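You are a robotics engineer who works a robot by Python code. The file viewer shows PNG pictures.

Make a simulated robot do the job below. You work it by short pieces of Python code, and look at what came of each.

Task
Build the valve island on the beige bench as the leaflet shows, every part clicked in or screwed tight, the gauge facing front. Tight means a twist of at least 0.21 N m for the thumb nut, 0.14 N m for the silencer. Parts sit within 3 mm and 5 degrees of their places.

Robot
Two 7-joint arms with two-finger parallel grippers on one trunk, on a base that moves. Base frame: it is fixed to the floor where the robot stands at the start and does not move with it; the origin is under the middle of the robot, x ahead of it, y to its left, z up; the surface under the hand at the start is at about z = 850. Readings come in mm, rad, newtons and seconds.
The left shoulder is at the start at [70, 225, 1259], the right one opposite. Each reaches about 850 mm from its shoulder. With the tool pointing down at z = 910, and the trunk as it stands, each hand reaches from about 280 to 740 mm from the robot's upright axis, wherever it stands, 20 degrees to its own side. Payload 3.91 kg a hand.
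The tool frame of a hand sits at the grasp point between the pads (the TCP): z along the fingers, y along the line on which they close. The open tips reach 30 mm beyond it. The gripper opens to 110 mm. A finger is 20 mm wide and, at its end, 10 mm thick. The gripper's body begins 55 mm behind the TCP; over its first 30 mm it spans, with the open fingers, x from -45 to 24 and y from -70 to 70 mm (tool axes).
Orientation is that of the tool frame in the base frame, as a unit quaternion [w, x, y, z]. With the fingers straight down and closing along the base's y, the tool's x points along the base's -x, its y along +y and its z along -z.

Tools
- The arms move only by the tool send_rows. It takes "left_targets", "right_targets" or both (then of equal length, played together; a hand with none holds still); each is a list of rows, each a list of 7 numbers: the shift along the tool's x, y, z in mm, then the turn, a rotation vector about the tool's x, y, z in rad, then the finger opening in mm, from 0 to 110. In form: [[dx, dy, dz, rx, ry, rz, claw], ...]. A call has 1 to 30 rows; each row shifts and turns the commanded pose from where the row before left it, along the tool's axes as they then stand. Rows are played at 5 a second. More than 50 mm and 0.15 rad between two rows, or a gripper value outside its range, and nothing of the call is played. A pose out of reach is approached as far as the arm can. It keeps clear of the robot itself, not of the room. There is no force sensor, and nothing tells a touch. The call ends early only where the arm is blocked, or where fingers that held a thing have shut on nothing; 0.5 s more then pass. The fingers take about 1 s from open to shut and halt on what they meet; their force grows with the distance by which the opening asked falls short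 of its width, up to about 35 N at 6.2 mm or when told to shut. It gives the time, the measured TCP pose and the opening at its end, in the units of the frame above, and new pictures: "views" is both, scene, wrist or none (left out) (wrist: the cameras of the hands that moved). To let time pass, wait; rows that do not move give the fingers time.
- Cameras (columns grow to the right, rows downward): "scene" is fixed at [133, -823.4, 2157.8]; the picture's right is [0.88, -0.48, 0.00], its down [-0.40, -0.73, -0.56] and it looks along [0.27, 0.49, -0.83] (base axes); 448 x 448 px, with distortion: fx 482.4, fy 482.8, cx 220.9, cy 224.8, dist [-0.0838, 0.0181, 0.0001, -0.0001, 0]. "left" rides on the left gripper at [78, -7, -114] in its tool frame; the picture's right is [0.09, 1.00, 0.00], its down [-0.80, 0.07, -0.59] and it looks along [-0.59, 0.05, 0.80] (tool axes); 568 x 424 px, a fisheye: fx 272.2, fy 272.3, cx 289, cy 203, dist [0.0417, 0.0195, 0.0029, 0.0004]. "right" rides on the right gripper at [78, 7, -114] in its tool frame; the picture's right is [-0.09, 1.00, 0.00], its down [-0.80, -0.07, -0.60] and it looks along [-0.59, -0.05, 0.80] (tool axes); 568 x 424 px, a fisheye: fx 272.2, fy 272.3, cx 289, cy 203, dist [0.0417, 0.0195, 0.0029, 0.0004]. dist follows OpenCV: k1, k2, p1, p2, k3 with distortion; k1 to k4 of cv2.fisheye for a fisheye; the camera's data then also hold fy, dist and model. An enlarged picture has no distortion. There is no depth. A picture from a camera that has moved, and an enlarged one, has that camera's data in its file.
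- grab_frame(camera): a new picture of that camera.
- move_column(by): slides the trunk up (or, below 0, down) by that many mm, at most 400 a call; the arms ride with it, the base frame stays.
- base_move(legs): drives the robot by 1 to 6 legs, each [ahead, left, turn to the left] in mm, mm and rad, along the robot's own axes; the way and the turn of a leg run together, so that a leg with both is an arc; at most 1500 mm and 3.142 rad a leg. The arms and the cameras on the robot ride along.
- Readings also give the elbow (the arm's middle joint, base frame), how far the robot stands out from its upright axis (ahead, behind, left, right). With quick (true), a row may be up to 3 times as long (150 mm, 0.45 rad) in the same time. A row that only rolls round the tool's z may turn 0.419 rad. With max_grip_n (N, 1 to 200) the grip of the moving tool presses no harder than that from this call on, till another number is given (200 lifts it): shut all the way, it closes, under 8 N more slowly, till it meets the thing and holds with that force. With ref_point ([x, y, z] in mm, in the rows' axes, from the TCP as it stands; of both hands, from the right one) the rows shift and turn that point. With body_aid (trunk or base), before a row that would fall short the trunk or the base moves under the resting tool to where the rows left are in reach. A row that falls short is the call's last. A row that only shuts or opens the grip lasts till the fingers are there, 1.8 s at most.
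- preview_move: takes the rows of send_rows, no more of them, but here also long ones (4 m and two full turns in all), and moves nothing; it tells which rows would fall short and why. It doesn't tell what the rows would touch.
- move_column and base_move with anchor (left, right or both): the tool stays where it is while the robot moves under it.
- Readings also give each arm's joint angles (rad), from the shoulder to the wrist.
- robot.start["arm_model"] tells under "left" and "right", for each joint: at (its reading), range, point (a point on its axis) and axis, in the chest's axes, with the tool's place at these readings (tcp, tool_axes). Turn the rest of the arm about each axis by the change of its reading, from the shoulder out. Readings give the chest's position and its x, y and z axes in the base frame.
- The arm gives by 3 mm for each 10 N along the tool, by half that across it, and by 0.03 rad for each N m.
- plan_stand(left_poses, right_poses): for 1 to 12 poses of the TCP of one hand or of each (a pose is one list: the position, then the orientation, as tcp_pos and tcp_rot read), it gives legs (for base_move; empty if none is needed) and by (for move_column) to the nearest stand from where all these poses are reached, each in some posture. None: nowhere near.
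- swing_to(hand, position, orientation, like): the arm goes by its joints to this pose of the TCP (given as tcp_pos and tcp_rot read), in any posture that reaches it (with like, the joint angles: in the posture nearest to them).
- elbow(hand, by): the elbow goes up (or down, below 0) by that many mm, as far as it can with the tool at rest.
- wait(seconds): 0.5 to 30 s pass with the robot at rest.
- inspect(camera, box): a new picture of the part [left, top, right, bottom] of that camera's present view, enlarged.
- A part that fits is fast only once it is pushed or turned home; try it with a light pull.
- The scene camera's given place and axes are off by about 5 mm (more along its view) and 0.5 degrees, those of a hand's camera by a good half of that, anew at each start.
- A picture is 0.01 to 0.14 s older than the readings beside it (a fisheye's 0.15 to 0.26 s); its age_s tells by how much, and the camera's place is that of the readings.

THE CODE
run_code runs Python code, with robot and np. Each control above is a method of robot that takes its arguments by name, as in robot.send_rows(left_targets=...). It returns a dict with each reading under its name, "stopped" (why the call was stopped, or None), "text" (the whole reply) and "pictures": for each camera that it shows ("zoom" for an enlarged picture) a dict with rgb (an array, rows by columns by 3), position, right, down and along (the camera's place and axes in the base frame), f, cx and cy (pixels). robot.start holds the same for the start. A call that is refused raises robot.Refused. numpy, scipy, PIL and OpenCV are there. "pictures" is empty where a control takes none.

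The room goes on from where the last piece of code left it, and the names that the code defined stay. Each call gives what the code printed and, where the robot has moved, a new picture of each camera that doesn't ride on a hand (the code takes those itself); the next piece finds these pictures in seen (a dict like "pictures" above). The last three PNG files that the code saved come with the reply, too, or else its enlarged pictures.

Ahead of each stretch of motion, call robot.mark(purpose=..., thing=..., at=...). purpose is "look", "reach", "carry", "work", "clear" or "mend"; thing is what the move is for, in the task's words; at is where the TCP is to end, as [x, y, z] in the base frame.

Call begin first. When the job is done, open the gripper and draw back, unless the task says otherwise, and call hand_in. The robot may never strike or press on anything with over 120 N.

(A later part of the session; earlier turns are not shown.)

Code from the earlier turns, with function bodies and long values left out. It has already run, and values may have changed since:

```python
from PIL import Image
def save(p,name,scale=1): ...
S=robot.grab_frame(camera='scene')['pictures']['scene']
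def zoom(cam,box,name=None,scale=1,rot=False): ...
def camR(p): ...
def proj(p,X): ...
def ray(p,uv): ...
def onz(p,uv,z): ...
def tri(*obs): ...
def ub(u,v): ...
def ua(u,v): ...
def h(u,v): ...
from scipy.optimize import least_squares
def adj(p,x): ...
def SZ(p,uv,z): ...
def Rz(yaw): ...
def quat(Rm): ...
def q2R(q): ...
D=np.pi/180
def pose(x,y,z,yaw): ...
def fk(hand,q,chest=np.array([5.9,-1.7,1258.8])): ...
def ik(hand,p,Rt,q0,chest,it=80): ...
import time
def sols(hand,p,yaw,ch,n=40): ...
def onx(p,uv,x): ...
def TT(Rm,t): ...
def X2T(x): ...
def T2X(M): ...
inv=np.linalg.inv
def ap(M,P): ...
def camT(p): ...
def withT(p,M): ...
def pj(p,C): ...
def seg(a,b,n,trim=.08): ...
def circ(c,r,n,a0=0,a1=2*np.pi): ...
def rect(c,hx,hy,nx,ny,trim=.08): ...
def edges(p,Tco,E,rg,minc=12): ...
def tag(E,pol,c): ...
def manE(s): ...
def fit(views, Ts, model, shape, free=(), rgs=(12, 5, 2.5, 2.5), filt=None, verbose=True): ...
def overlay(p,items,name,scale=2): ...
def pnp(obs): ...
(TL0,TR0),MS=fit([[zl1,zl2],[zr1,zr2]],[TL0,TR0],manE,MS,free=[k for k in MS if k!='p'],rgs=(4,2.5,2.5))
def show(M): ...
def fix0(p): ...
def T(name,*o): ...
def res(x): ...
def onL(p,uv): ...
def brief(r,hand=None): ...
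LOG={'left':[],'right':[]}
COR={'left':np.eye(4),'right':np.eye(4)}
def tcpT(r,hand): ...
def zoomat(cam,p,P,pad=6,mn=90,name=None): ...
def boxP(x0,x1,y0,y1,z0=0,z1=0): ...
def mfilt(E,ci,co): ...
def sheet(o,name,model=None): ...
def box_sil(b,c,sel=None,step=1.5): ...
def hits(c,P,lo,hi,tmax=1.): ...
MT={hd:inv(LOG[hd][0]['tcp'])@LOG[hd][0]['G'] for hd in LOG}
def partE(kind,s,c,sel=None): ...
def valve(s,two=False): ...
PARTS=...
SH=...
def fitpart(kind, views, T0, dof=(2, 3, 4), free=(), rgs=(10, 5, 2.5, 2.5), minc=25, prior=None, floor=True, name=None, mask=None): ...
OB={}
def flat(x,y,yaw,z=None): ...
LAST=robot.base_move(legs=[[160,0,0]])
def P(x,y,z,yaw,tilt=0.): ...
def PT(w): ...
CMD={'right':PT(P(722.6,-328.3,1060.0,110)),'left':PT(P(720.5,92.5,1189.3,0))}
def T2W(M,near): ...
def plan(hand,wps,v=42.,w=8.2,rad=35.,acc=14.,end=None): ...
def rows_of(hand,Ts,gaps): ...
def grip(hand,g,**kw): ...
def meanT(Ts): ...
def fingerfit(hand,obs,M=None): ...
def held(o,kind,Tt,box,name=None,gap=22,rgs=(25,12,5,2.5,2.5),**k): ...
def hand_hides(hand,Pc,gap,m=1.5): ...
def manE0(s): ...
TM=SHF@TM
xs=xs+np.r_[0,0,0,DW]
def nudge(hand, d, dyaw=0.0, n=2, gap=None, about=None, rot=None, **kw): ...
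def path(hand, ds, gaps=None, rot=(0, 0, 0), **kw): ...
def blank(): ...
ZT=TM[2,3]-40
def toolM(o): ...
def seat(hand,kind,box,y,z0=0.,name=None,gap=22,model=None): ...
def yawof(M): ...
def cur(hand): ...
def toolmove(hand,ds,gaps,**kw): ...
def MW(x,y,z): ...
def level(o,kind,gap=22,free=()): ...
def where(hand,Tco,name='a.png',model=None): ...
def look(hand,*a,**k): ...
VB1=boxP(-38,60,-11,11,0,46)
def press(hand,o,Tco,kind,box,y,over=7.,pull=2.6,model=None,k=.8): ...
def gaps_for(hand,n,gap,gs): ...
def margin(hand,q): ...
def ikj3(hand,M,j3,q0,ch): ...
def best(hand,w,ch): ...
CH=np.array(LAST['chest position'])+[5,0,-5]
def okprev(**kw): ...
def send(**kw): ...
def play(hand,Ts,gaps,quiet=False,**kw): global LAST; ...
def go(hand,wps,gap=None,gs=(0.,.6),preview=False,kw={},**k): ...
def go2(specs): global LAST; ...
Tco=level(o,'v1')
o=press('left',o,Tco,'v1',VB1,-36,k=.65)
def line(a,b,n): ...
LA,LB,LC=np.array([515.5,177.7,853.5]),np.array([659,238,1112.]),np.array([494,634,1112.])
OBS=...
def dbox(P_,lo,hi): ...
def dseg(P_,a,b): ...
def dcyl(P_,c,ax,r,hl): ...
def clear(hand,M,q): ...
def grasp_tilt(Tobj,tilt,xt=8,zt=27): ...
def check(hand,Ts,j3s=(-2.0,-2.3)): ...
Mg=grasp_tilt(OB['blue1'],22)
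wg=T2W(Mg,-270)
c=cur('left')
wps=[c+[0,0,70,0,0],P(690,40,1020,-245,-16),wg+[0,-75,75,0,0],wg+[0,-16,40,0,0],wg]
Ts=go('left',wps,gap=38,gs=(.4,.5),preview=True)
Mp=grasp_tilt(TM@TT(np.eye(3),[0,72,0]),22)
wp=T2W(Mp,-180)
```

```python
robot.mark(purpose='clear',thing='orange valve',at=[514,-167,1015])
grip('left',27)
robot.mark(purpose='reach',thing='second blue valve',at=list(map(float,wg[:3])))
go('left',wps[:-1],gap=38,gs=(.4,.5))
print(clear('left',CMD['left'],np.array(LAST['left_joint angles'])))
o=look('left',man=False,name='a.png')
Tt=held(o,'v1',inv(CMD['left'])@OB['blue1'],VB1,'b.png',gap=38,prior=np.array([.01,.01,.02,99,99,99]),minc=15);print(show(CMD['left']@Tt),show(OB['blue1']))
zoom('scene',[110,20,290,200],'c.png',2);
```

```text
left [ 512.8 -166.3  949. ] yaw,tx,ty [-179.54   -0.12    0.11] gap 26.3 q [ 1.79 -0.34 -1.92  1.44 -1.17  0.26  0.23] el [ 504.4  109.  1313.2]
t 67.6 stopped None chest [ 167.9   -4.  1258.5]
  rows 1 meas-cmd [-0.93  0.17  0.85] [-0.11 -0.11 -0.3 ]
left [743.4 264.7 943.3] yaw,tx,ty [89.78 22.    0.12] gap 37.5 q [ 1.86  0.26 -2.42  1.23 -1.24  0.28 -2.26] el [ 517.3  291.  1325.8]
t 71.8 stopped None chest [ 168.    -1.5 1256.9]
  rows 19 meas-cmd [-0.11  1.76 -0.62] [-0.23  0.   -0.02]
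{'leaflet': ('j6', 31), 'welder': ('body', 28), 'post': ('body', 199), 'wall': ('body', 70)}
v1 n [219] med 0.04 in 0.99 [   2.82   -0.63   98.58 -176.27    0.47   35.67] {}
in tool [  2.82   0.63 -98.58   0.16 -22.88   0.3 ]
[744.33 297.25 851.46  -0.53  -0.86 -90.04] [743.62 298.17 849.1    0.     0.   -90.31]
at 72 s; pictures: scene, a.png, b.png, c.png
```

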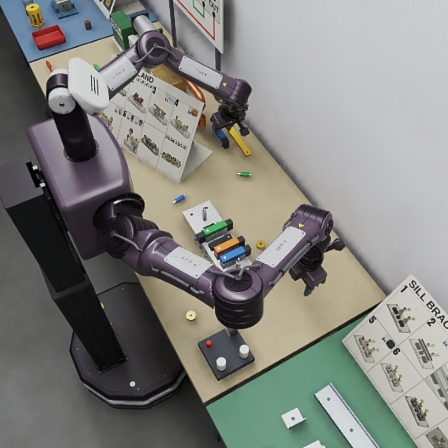

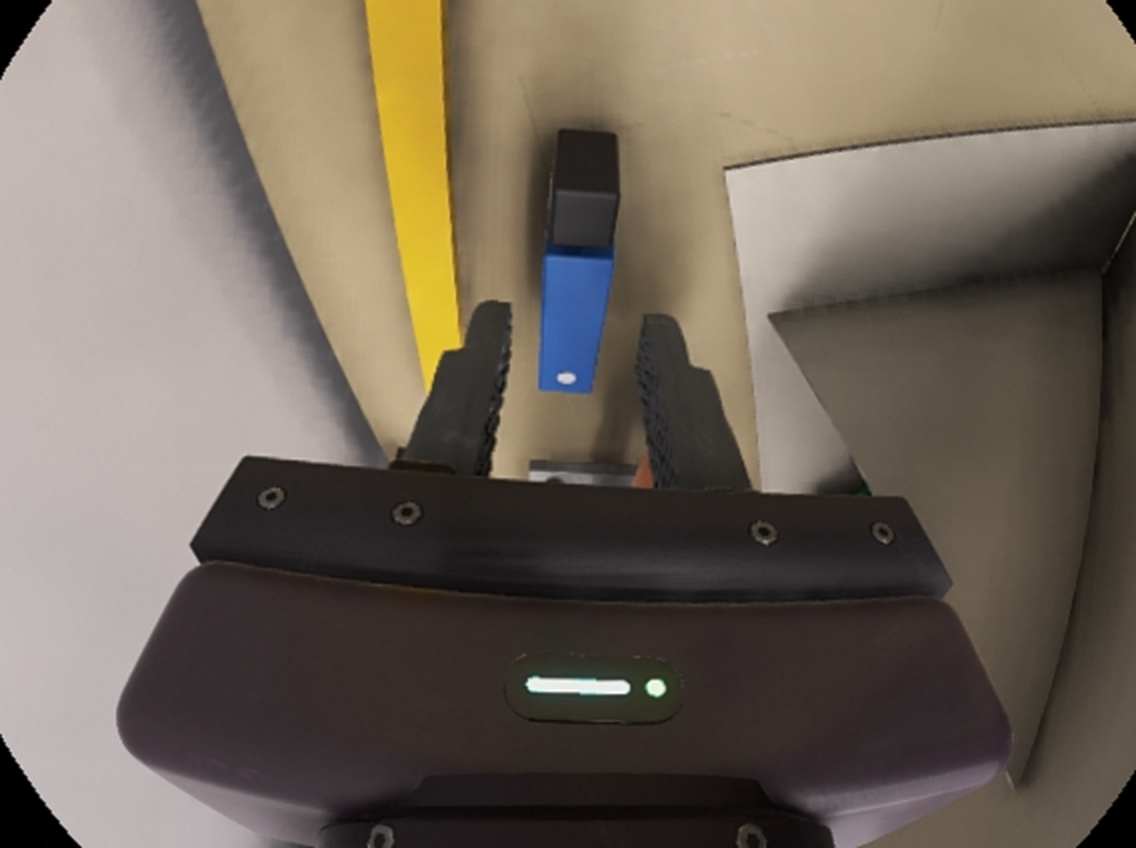

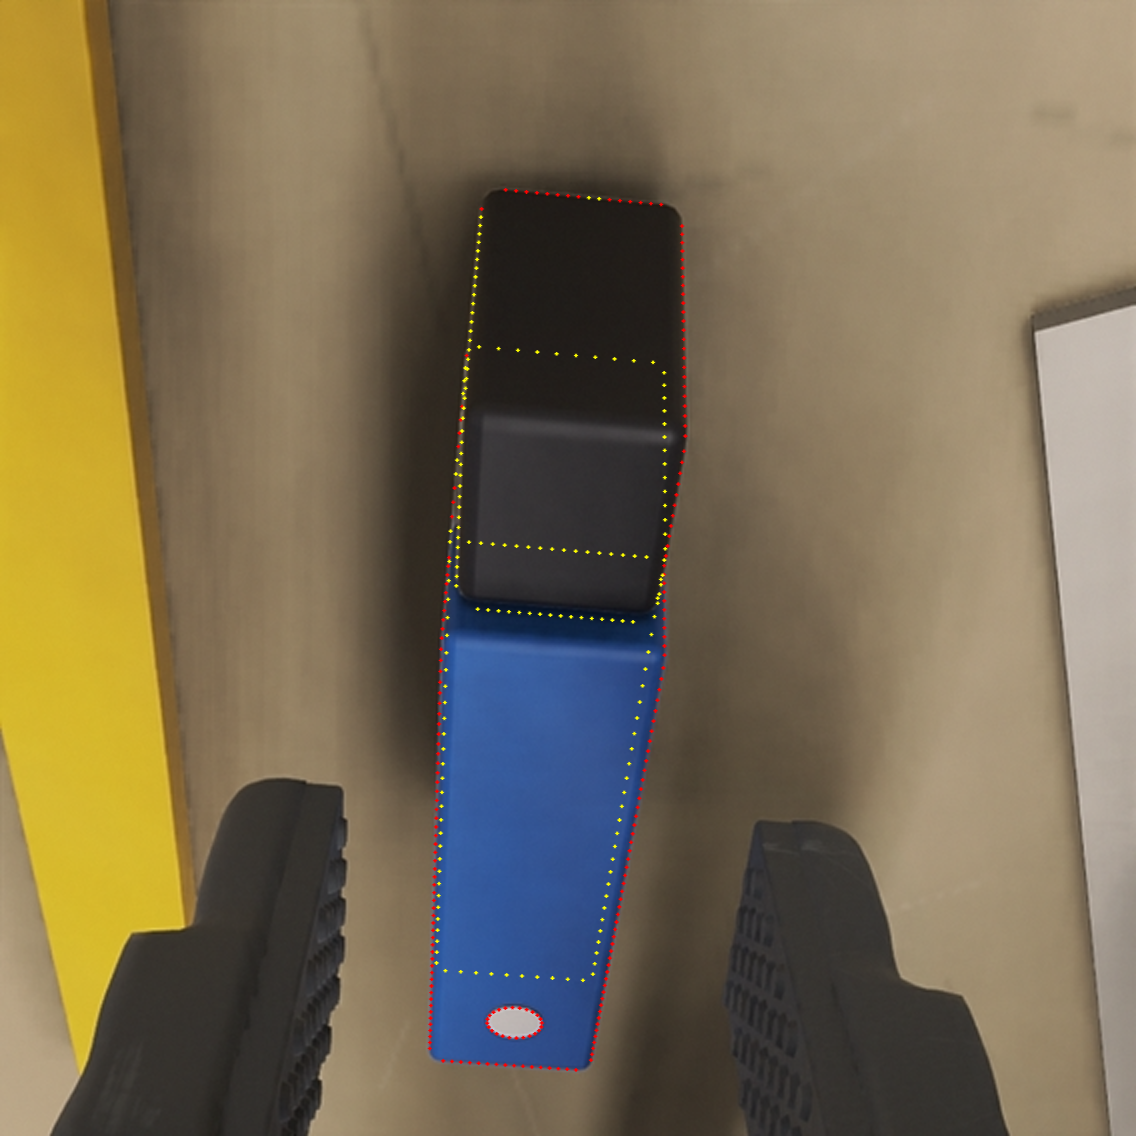

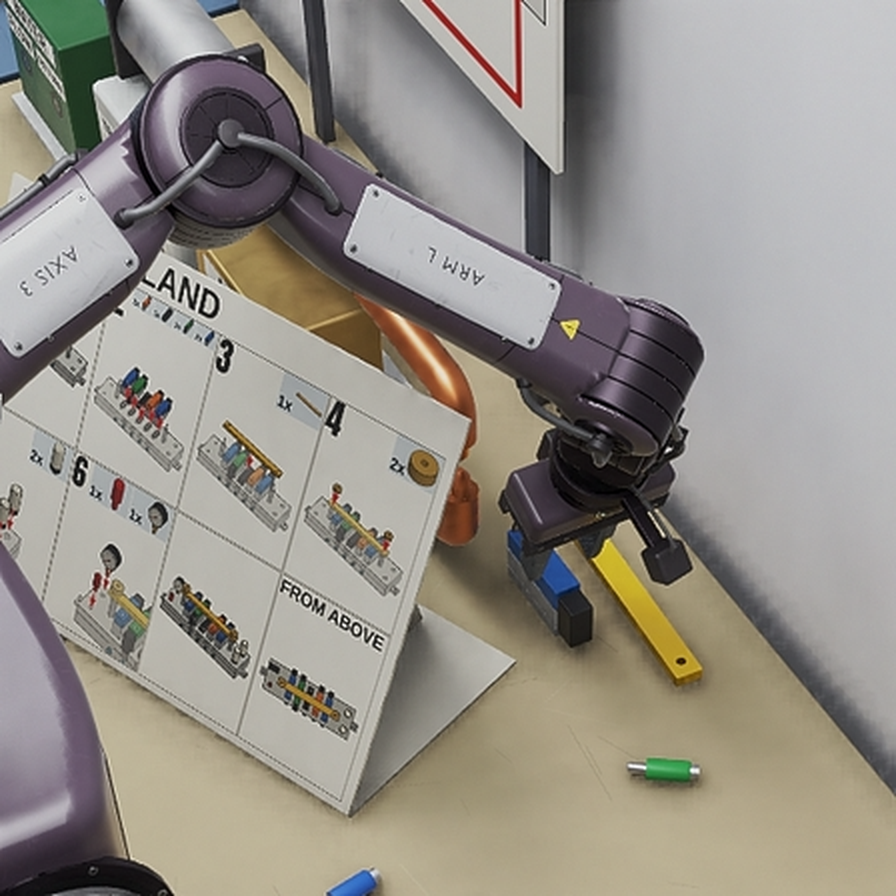

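```python
go('left',[wg+[.4,0,.5,0,0]],v=25)
grip('left',0)
robot.mark(purpose='carry',thing='second blue valve',at=list(map(float,wp[:3])))
c=cur('left')
wps=[c+[0,-18,45,0,0],P(745,130,990,-262,-22),P(640,-30,1022,-200,-22),wp+[0,0,78,0,0],wp+[0,0,12,0,0]]
Ts=go('left',wps,preview=True,rad=28);check('left',Ts)
go('left',wps,rad=28)
o=look('left',name='a.png')
Tt=held(o,'v1',inv(Mg)@OB['blue1'],VB1,'b.png',prior=np.array([.01,.02,.02,99,99,99]),minc=15);Tco=level(o,'v1');print(ap(TM,toolM(o)[:3,3])-CMD['left'][:3,3])
```

```text
left [742.3 279.4 904.1] yaw,tx,ty [89.88 22.1   0.22] gap 37.5 q [ 1.75  0.3  -2.38  1.16 -1.23  0.2  -2.31] el [ 518.2  301.1 1294.4]
t 73.0 stopped None chest [ 168.    -0.3 1258.1]
  rows 4 meas-cmd [-1.61  0.46 -0.32] [-0.32 -0.09 -0.08]
left [742.6 279.6 904.5] yaw,tx,ty [89.88 22.1   0.22] gap 21.6 q [ 1.75  0.29 -2.38  1.16 -1.23  0.2  -2.31] el [ 522.   298.9 1295.4]
t 74.0 stopped None chest [ 167.9   -0.3 1258.1]
  rows 1 meas-cmd [-1.31  0.66  0.08] [-0.32 -0.09 -0.08]
19 every row is in reach
{'leaflet': ('fore', 26, 0, -2.0), 'welder': ('body', 14, 0, -2.0), 'post': ('body', 185, 0, -2.0), 'wall': ('j5', 58, 5, -2.0)}
left [534.4 -58.3 956.4] yaw,tx,ty [-179.6     0.27   22.26] gap 21.5 q [ 1.79 -0.03 -2.    1.5  -1.17  0.63 -0.04] el [ 526.7  200.1 1315.6]
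t 78.3 stopped None chest [ 166.8   -2.5 1258.7]
  rows 19 meas-cmd [1.6  0.41 0.48] [ 0.37 -0.26 -0.15]
fit n 142 med 0.11 in 0.96
manifold seen at [ 513.43 -130.11  889.61    0.05    0.06    0.21]
v1 n [164] med 0.01 in 0.99 [  3.29  -0.    57.82 176.45  -0.13 -35.42] {}
in tool [  3.29   0.   -57.82  -0.03 -22.7    0.09]
part in manifold [ 1.05 72.2  11.76  0.24 -0.42  0.19]
v1 n [170] med 0.19 in 0.88 [ 0.55 72.02 11.46  0.    0.    0.26] {}
[ 0.69 -0.01 -0.31]
at 78 s; pictures: scene, a.png, b.png
```

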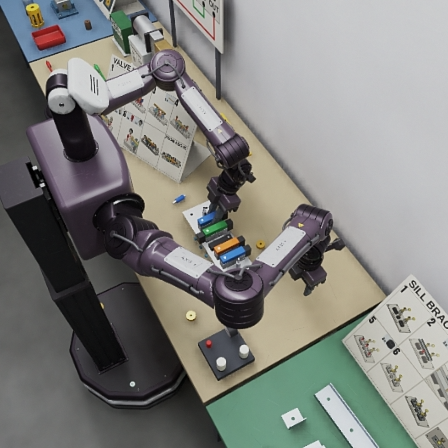

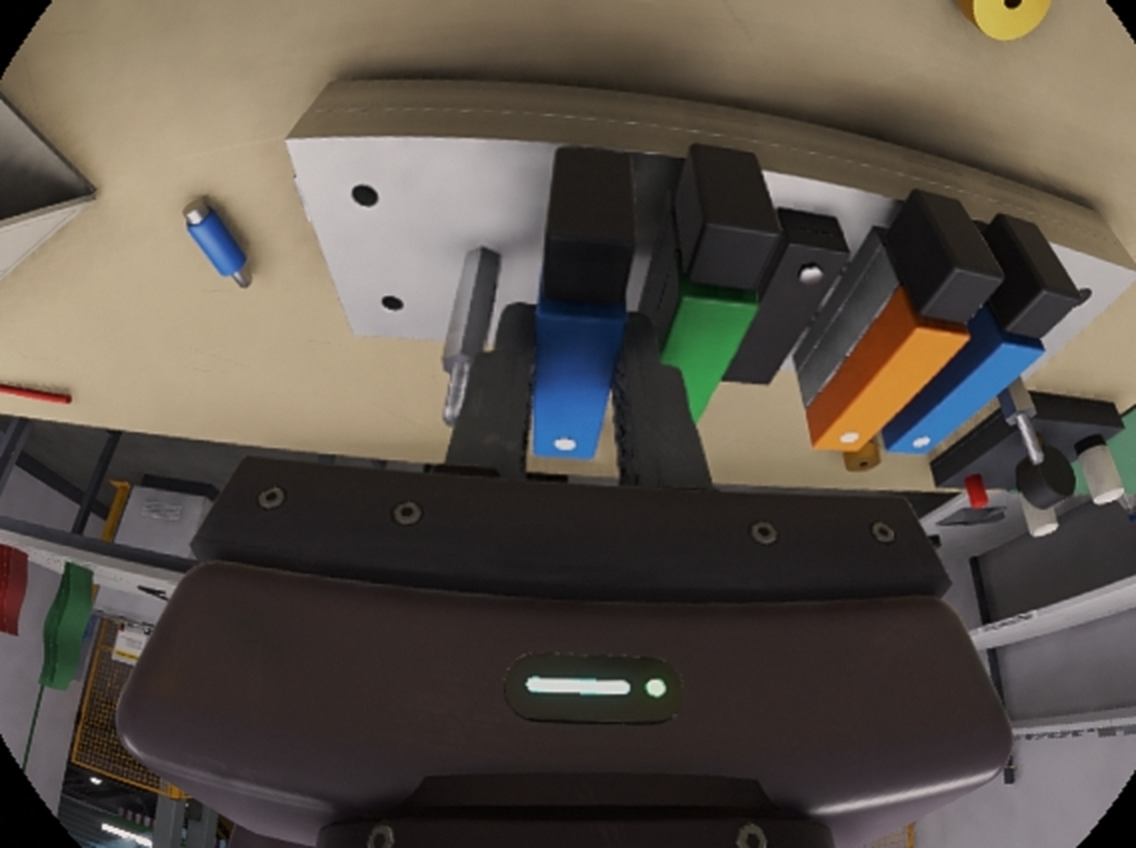

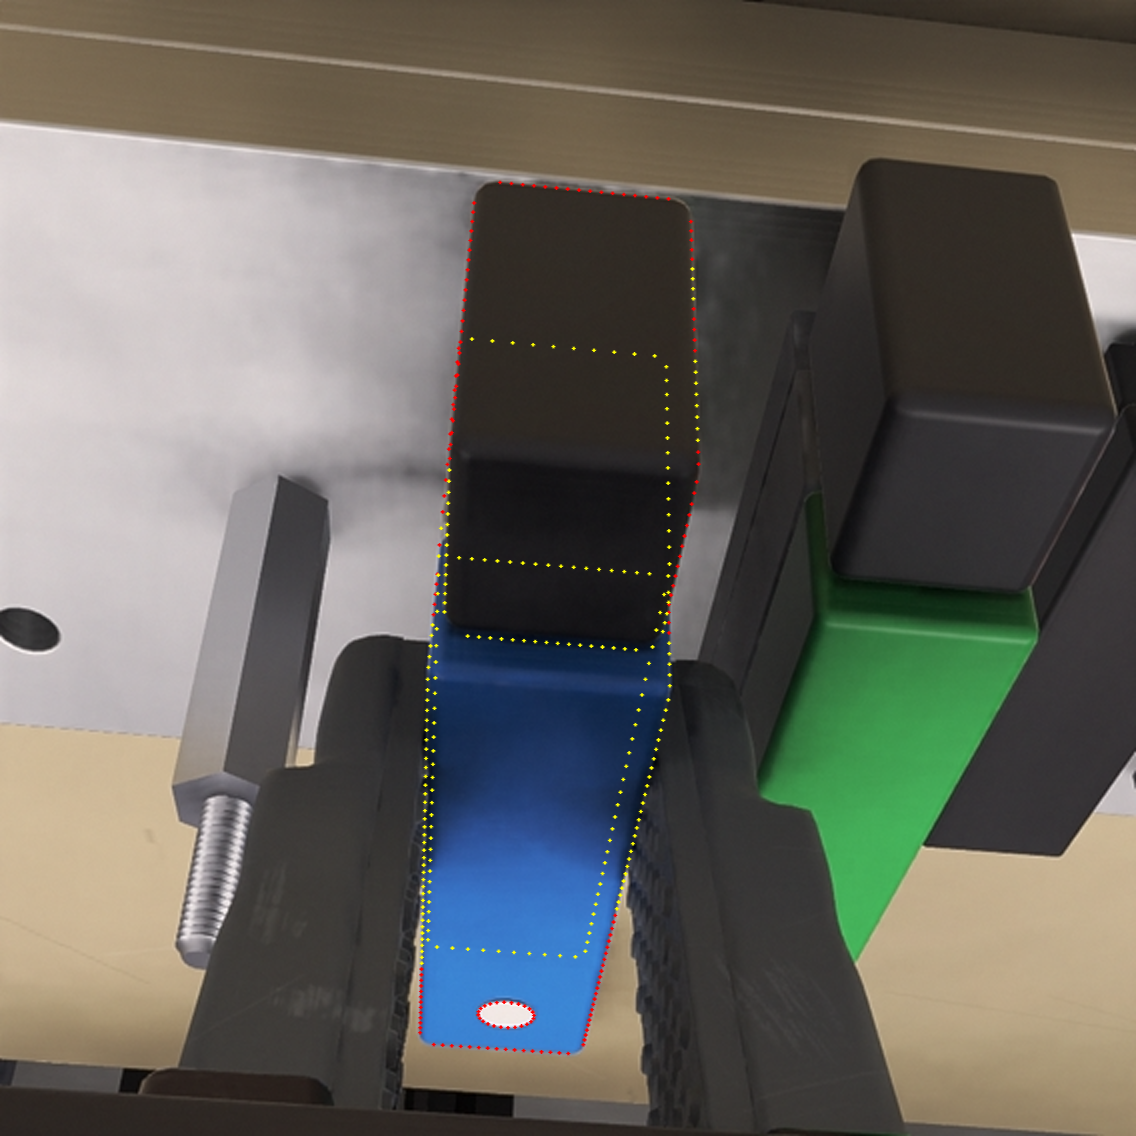

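```python
robot.mark(purpose='work',thing='second blue valve',at=list(map(float,wp[:3])))
o=press('left',o,Tco,'v1',VB1,72,k=.6)
```

```text
left [533.  -58.7 945.4] yaw,tx,ty [-179.51    0.14   22.26] gap 21.4 q [ 1.76 -0.04 -2.02  1.48 -1.15  0.62 -0.04] el [ 526.3  193.5 1307.8]
t 79.7 stopped None chest [ 165.4   -2.6 1259. ]
  rows 6 meas-cmd [0.53 0.02 8.05] [ 0.18 -0.26 -0.39]
fit n 120 med 0.152 in 0.97
manifold seen at [ 512.03 -130.12  889.99   -0.04    0.1     0.22]
part [-0.03 71.52  0.25 -0.09  0.09  0.28] tool [19.44 71.58 55.27  0.14 22.37  0.15] tool-cmd [ 0.53 -0.41  7.02]
left [533.  -58.6 945.4] yaw,tx,ty [-179.53    0.02   22.26] gap 21.1 q [ 1.77 -0.03 -2.01  1.5  -1.15  0.61 -0.04] el [ 526.   197.3 1307.2]
t 80.4 stopped None chest [ 167.    -3.8 1258.8]
  rows 3 meas-cmd [ 0.53  0.12 -1.55] [ 0.07 -0.26 -0.37]
fit n 128 med 0.142 in 0.96
manifold seen at [ 512.1  -130.11  889.98    0.      0.09    0.22]
tool [19.42 71.7  55.26  0.02 22.36  0.13]
v1 n [153] med 0.2 in 0.97 [ 0.09 71.67  0.28  0.    0.    0.16] {}
at 80 s; pictures: scene, a.png
```

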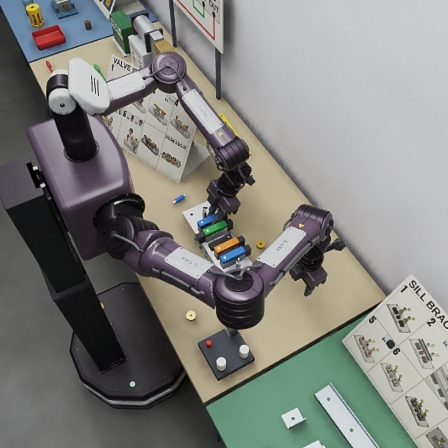

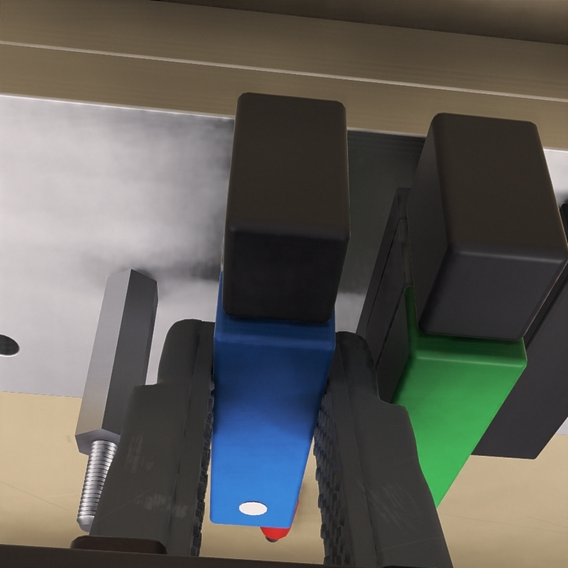

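```python
SEAT={'plate':('plate',flat(-.02,.01,.4,.15)),'green':('v2',flat(.23,36.4,-.13,.2)),'blue5':('v1',flat(.2,-71.85,-.14,.25)),'orange':('v1',flat(.22,-36.11,.4,.25)),'blue1':('v1',flat(.09,71.67,.16,.25))}
OBS['wall'][0][:,0]=872
gb=ap(OB['bar'],[-5,-25,32.5]);wg=P(*gb,yawof(OB['bar'])-270);print(wg)
c=cur('left')
wps=[c+[8,0,65,0,0],P(690,50,1005,-245,-8),wg+[0,-20,75,0,0],wg+[0,0,25,0,0]]
Ts=go('left',wps+[wg],gap=46,gs=(.4,.5),preview=True);check('left',Ts,(-2.1,-2.35))
```

```text
[ 796.74  266.08  881.6  -272.38    0.  ]
20 every row is in reach
{'leaflet': ('fore', 23, 19, -2.1), 'welder': ('body', 22, 18, -2.1), 'post': ('j6', 155, 18, -2.35), 'wall': ('body', 2, 17, -2.1)}
at 80 s; pictures: scene
```

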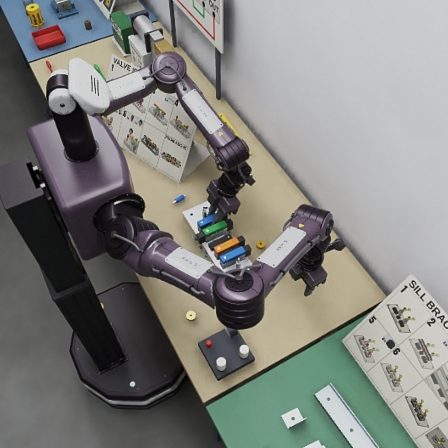

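```python
gb=ap(OB['bar'],[-6.5,-25,32.5]);wg=P(*gb,yawof(OB['bar'])-270)
robot.mark(purpose='clear',thing='second blue valve',at=[540,-59,1010])
grip('left',27)
robot.mark(purpose='reach',thing='yellow clamp bar',at=list(map(float,wg[:3])))
wps=[c+[8,0,65,0,0],P(690,50,1005,-245,-8),wg+[-2,-20,75,0,0],wg+[0,0,25,0,0]]
go('left',wps,gap=48,gs=(.4,.5))
print(clear('left',CMD['left'],np.array(LAST['left_joint angles'])))
o=look('left',man=False,name='a.png')
def heldbar(o,Tt,gap,rgs=(20,10,5,2.5,2.5),name=None,prior=np.array([.02,.01,.02,99,99,99]),**k):
    hand=o['hand'];pp=withT(o['p'],MT[hand])
    zs=[zoomat(hand,pp,ap(Tt,boxP(-11,11,a,b,0,10)),pad=12) for a,b in((-50,35),(-120,-60))]
    Tt2,_=fitpart('bar',[(z,MT[hand],hand,gap) for z in zs],Tt,dof=range(6),rgs=rgs,name=name,floor=False,prior=prior,**k)
    o['Tco']=inv(MT[hand])@Tt2;o['zb']=zs
    if 'Tcm' in o: o['Tmo']=inv(o['Tcm'])@o['Tco'];print('part in manifold',show(o['Tmo']))
    return Tt2
Tt=heldbar(o,inv(CMD['left'])@OB['bar'],48,name='b.png');print(show(CMD['left']@Tt),show(OB['bar']))
```

```text
left [531.  -58.1 946.6] yaw,tx,ty [-179.59   -0.31   21.9 ] gap 27.3 q [ 1.77 -0.02 -2.    1.51 -1.15  0.6  -0.04] el [ 526.2  199.  1309.1]
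t 81.2 stopped None chest [ 167.    -2.3 1258.5]
  rows 1 meas-cmd [-1.47  0.62 -0.35] [-0.27  0.1  -0.3 ]
left [795.  268.9 904.9] yaw,tx,ty [87.73  0.    0.  ] gap 48.4 q [ 1.69  0.35 -2.33  0.9  -1.03  0.52 -2.53] el [ 515.3  314.3 1281.4]
t 85.5 stopped None chest [ 168.2   -0.6 1258. ]
  rows 19 meas-cmd [-0.24  2.76 -1.7 ] [ 0.    0.   -0.11]
{'leaflet': ('fore', 41), 'welder': ('body', 20), 'post': ('j6', 156), 'wall': ('body', 4)}
bar n [126, 99] med 0.01 in 0.98 [ -23.88   -6.73   53.69  127.19 -127.12   -0.33] {}
[802.95 289.73 852.91  -0.27  -0.02  -2.41] [802.77 290.85 849.1    0.     0.    -2.38]
at 85 s; pictures: scene, a.png, b.png
```

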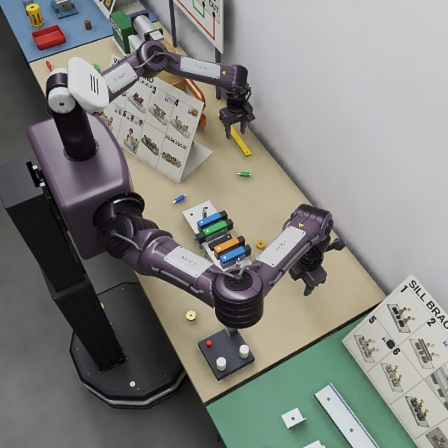

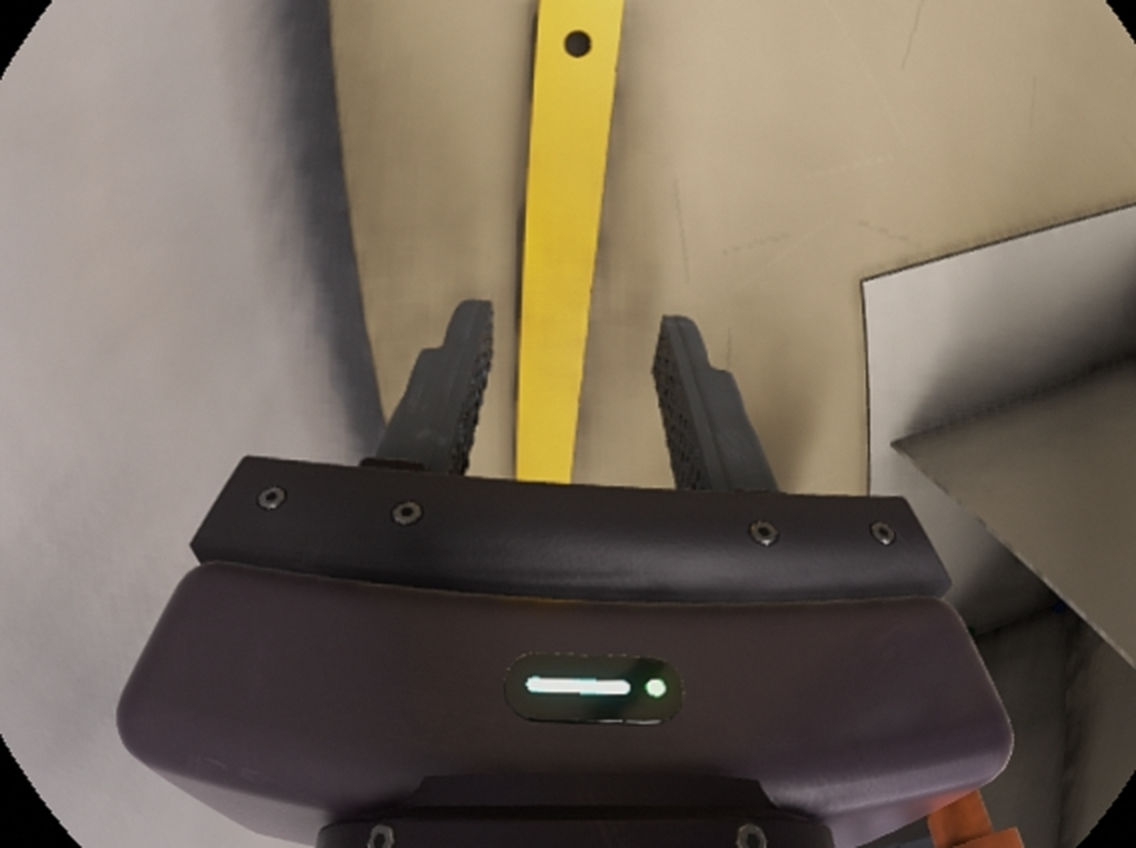

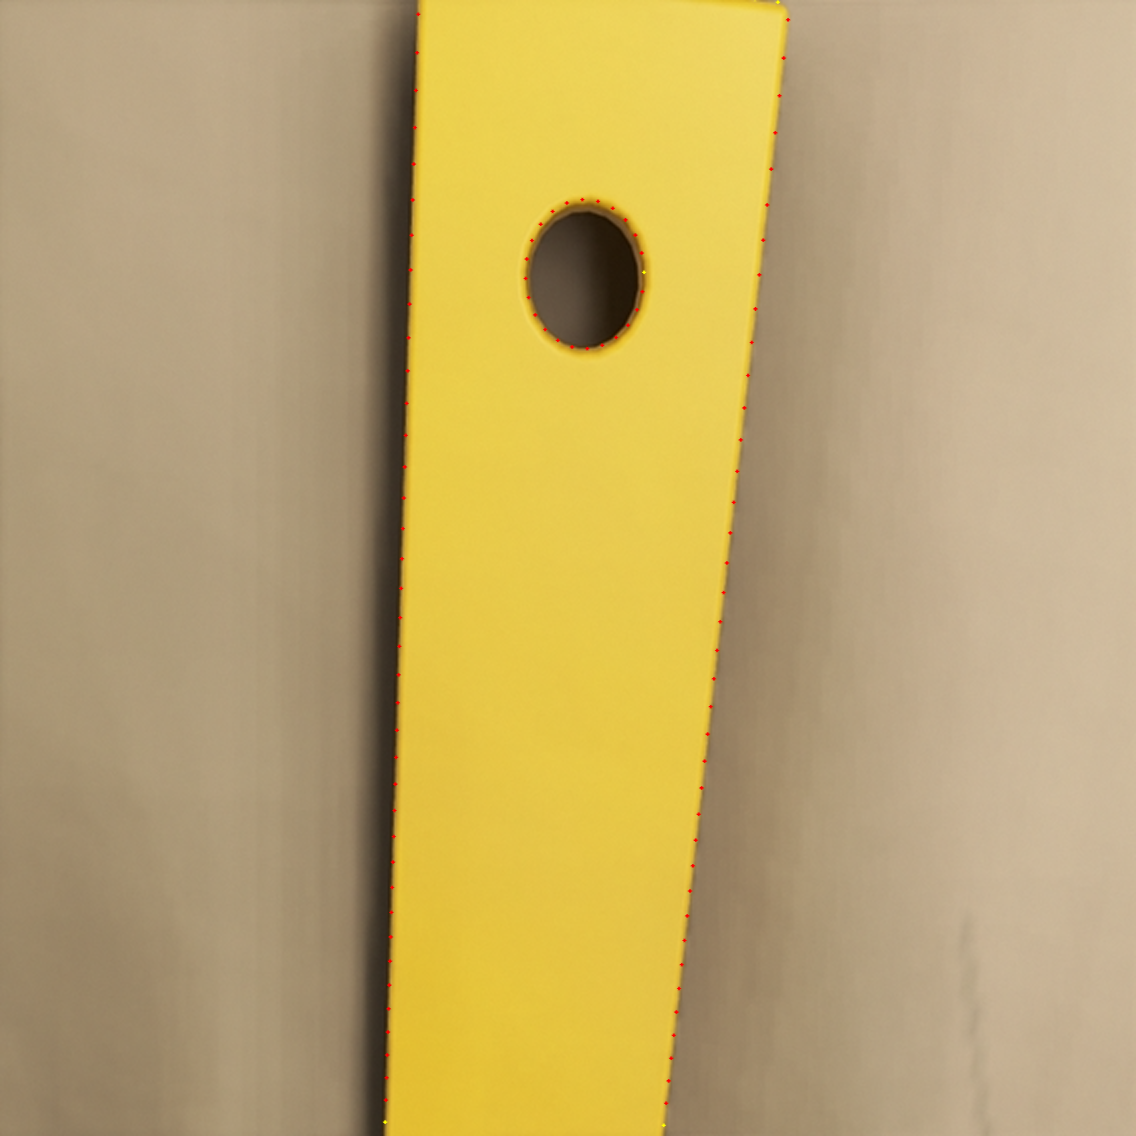

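```python
SH['bar'].update(hx=11.,hy=120.,H=10.,hr=3.75)
PARTS['bar']=lambda s:([([-s['hx'],-s['hy'],0],[s['hx'],s['hy'],s['H']],0.5,(16,140,6),'p')],[circ([0,k*s['oy'],s['H']-.25],s['hr'],24) for k in(-1,1)])
Tt=heldbar(o,Tt,48,rgs=(5,2.5,2.5));print(show(CMD['left']@Tt))
c=cur('left');dz=Tt[2,3]-32.2
go('left',[c+[0,0,-dz,0,0]],v=15)
grip('left',0)
t=MW(0,-24,67+5+32.2);wp=P(*t,-269.73)
robot.mark(purpose='carry',thing='yellow clamp bar',at=list(map(float,MW(0,-24,79))))
c=cur('left')
wps=[c+[-3,-3,55,0,0],P(745,20,1005,-271),wp+[0,0,28,0,0],wp]
Ts=go('left',wps,preview=True);check('left',Ts,(-2.3,))
go('left',wps,v=38)
o=look('left',name='a.png');sheet(o,'c.png')
Tt0=Tt.copy();Tt0[:3,3]=[-24,0,32.2]
Tt=heldbar(o,Tt0,22,name='b.png')
```

```text
bar n [130, 101] med 0.01 in 0.98 [ -23.88   -6.68   55.44  127.23 -127.19   -0.29] {}
[802.91 289.72 851.16  -0.2   -0.06  -2.4 ]
left [794.2 267.3 884. ] yaw,tx,ty [87.73  0.    0.  ] gap 48.4 q [ 1.64  0.33 -2.33  0.85 -1.    0.51 -2.53] el [ 521.3  310.9 1263.8]
t 86.8 stopped None chest [ 168.3   -0.6 1258. ]
  rows 3 meas-cmd [-1.04  1.16  0.64] [ 0.    0.   -0.11]
left [793.8 267.1 884.5] yaw,tx,ty [87.73 -0.08  0.08] gap 21.5 q [ 1.64  0.33 -2.34  0.85 -1.    0.52 -2.53] el [ 522.7  311.7 1266. ]
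t 88.0 stopped None chest [ 167.9   -0.7 1258. ]
  rows 1 meas-cmd [-1.44  0.96  1.14] [-0.08  0.08 -0.11]
18 every row is in reach
{'leaflet': ('fore', 31, 0, -2.3), 'welder': ('body', 20, 0, -2.3), 'post': ('j6', 157, 0, -2.3), 'wall': ('body', 4, 0, -2.3)}
left [ 512.7 -154.7  994.2] yaw,tx,ty [90.49  0.16  0.16] gap 21.5 q [ 1.89 -0.28 -1.84  1.53 -1.23  0.32 -1.32] el [ 505.3  127.8 1340.8]
t 92.3 stopped None chest [ 166.7   -4.  1259.2]
  rows 19 meas-cmd [-1.31  0.1   0.9 ] [-0.16 -0.16 -0.22]
fit n 12 med 0.026 in 1.0
manifold seen at [ 520.99 -403.87 1104.62    7.51  -74.37   -8.63]
bar n [62, 100] med 0.04 in 0.97 [ -24.29   -0.29   34.71 -127.77  126.59    0.39] {}
part in manifold [-190.68  242.6   -32.99   -7.24   74.29    8.37]
at 92 s; pictures: scene, a.png, c.png, b.png
```

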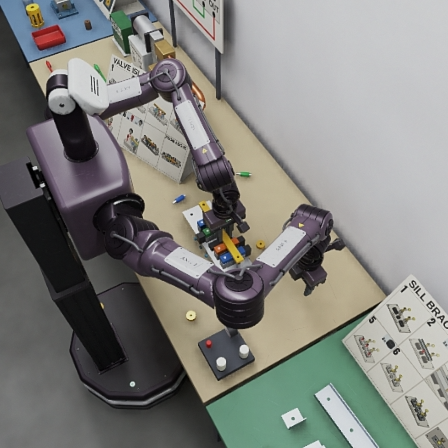

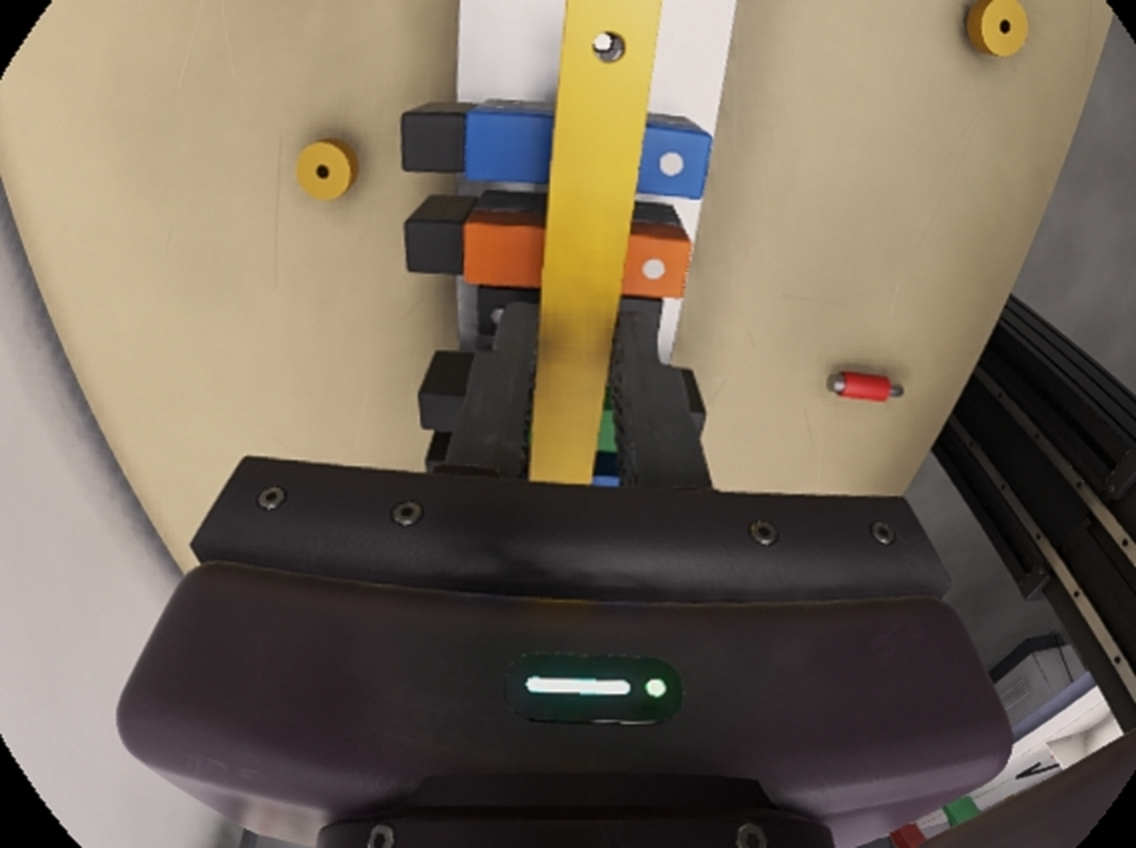

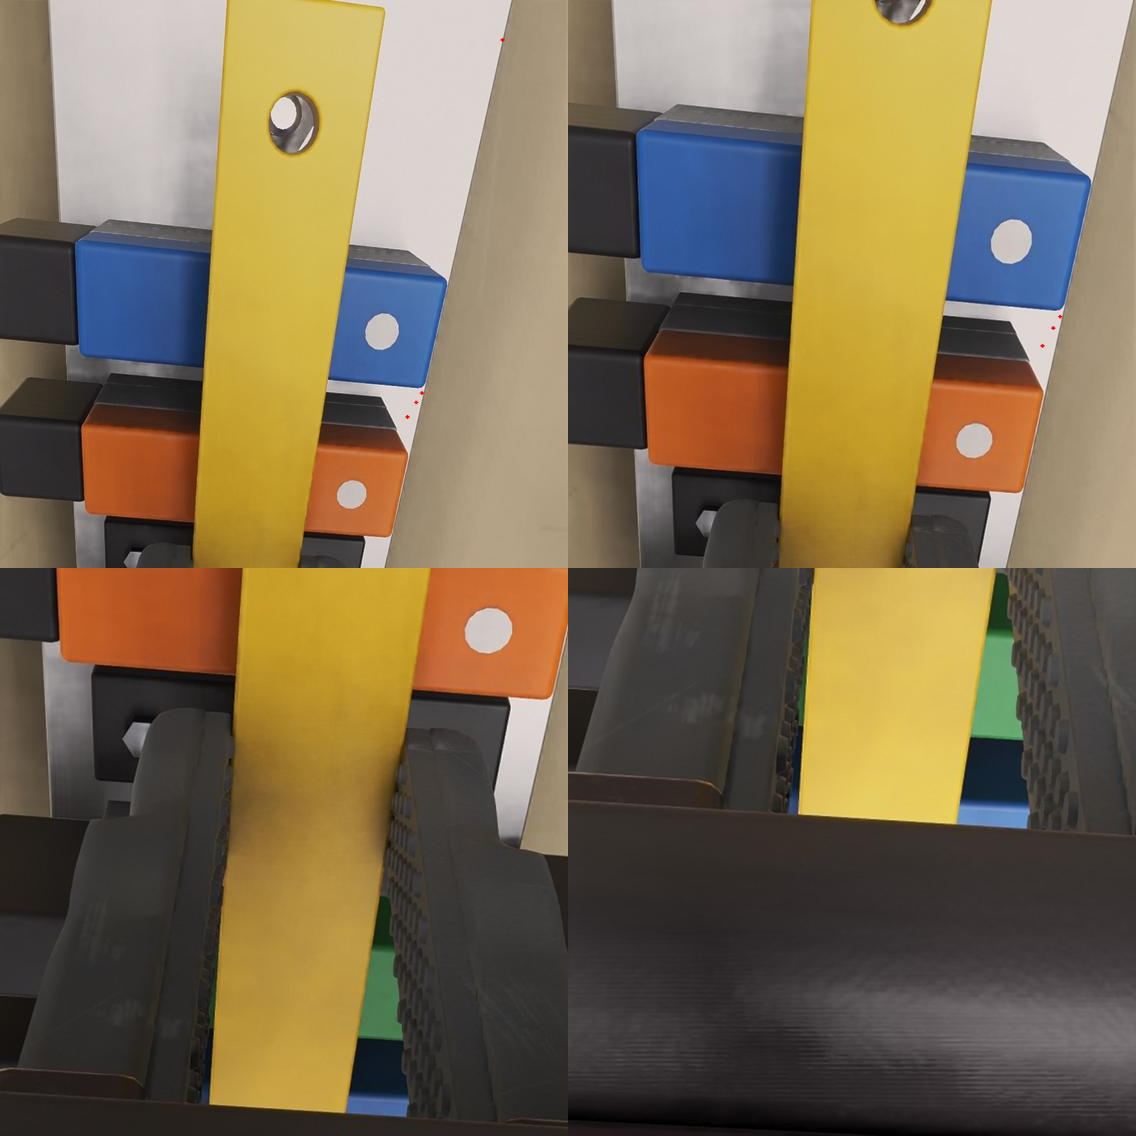

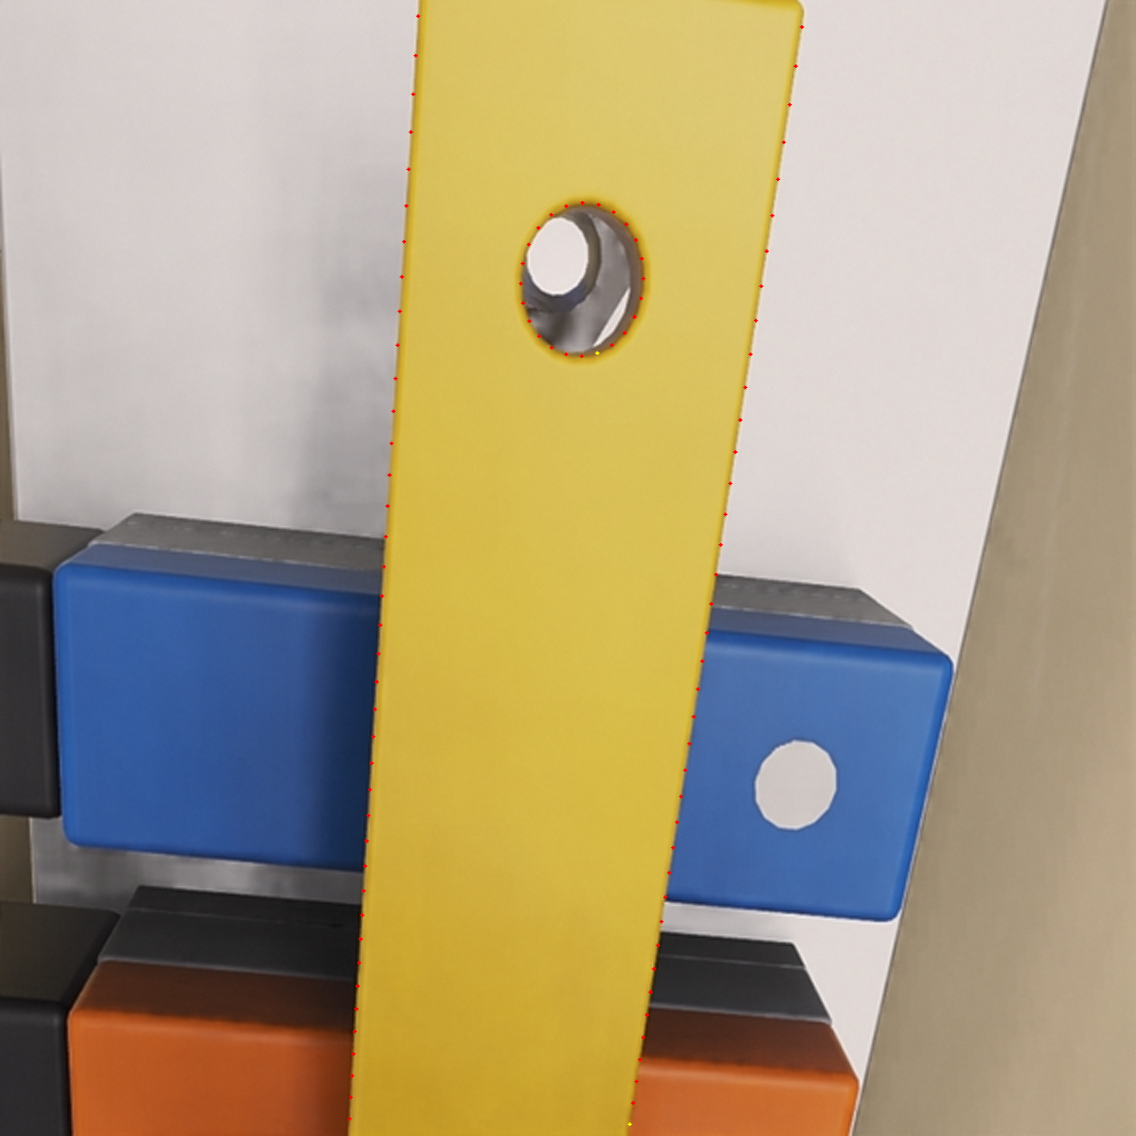

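```python
LOG['left'].pop()
EXTRA=[]  # occluding boxes in the manifold frame
for y in(-106,106):EXTRA+=[([-8,y-8,0],[8,y+8,47.5]),([-4,y-4,47],[4,y+4,68])]
def islandE(c,occ=()):
    Es=[];boxes=[]
    for n,(kind,Tp) in SEAT.items():
        for b in PARTS[kind](SH[kind])[0]: boxes.append((n,np.array(b[0])+Tp[:3,3],np.array(b[1])+Tp[:3,3]))
    boxes+=[('x',np.array(a,float),np.array(b,float)) for a,b in list(EXTRA)+list(occ)]
    E=manE(MS);E=E[E[:,7]<80];E[E[:,7]==22,7]=15;v=np.ones(len(E),bool)
    for n,lo,hi in boxes:v&=~hits(c,E[:,:3],lo-1.5,hi+1.5)
    Es.append(E[v])
    for n,(kind,Tp) in SEAT.items():
        E,K,v=partE(kind,SH[kind],ap(inv(Tp),c))
        if kind!='bar':v&=E[:,2]>1.5
        E=np.hstack([ap(Tp,E[:,:3]),E[:,3:6]@Tp[:3,:3].T])
        for n2,lo,hi in boxes:
            if n2!=n:v&=~hits(c,E[:,:3],lo-[1.2,1.2,0],hi+[1.2,1.2,0],.99)
        Es.append(tag(E[v][::2],0,22))
    return np.vstack(Es)
def look(hand,man=True,name=None,occ=(),rgs=(14,7,3,2.5),gap=None,ys=(-168,-84,0,84),model=None,log=True):
    time.sleep(.35)
    p=robot.grab_frame(camera=hand)['pictures'][hand];G=camT(p);tcp=tcpT(LAST,hand);C=meanT([G@COR[hand],tcp@MT[hand]])
    o=dict(G=G,C=C,p=withT(p,C),tcp=tcp,r=LAST,hand=hand,cmd=CMD[hand].copy());gap=LAST[hand+'_finger_gap']
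    if man:
        zs=[zoomat(hand,o['p'],ap(TM,boxP(-55,60,y,y+84,0,46 if -100<y<50 else 0))) for y in ys];zs=[z for z in zs if z is not None]
        T0=inv(C)@TM;Tc=T0.copy()
        for rg in rgs:
            E=islandE(inv(Tc)[:3,3],occ);E=E[~hand_hides(hand,ap(Tc,E[:,:3]),gap,2.5)];ob=[]
            for z in zs:
                ok,q,n,ci,co=edges(z,Tc,E,rg);ob.append((z,E[ok,:3],q[ok],n[ok]))
            def res(x):
                Tn=Tc@X2T(x);return np.concatenate([((pj(z,ap(Tn,e))-q)*n).sum(1) for z,e,q,n in ob]+[np.tile(T2X(inv(T0)@Tn)/np.array([.004]*3+[1.5]*3)*.1,20)])
            r=least_squares(res,np.zeros(6),loss='cauchy',f_scale=max(.5,rg/5),x_scale=[.01]*3+[1]*3,max_nfev=20);Tc=Tc@X2T(r.x)
        f=r.fun[:-120];o.update(Tcm=Tc,zs=zs,Cm=TM@inv(Tc),E=E)
        print('island n',len(f),'med',np.median(abs(f)).round(2),'in',(abs(f)<1).mean().round(2),'seen',show(C@Tc),'tool-cmd',ap(TM,toolM(o)[:3,3])-CMD[hand][:3,3])
        if log: LOG[hand].append({k:o[k] for k in('G','tcp','cmd','Tcm','hand')})
    if name: save(p,name,2)
    return o
def sheet(o,name):
    ims=[]
    for z in o['zs']:
        overlay(z,[(o['Tcm'],o['E'],(255,0,0))],'t.jpg',1);ims.append(np.array(Image.open('t.jpg')))
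    while len(ims)<4: ims.append(ims[0]*0)
    Image.fromarray(np.vstack([np.hstack(ims[:2]),np.hstack(ims[2:4])])).save(name)
o=look('left',occ=[([-13,-122,70],[13,122,83])]);sheet(o,'a.png')
Tt=heldbar(o,Tt,22,rgs=(5,2.5,2.5));print('holes',ap(o['Tmo'],[[0,-106,0],[0,106,0]]))
print('stud seen',onz(withT(o['zb'][1],inv(o['Tcm'])),h(556,255),67))
orr=look('right',occ=[([-13,-122,70],[13,122,83])],name='b.png')
zoomat('scene',adj(S,xs),[MW(0,106,70)],mn=50,name='c.png');
```

```text
island n 599 med 0.4 in 0.88 seen [ 512.55 -131.46  889.96    0.02   -0.14    0.53] tool-cmd [-0.21  0.92 -0.21]
bar n [63, 99] med 0.0 in 0.98 [ -24.36   -0.35   34.75 -127.75  126.52    0.6 ] {}
part in manifold [-0.03  1.44 69.36  0.14 -0.1  -0.6 ]
holes [[  -1.15 -104.55   69.09]
 [   1.08  107.43   69.63]]
stud seen [  -0.25 -106.08   67.  ]
island n 479 med 0.37 in 0.89 seen [ 512.73 -130.55  890.42    0.08    0.17    0.34] tool-cmd [-0.2   1.02  1.35]
at 92 s; pictures: a.png, b.png, c.png
```

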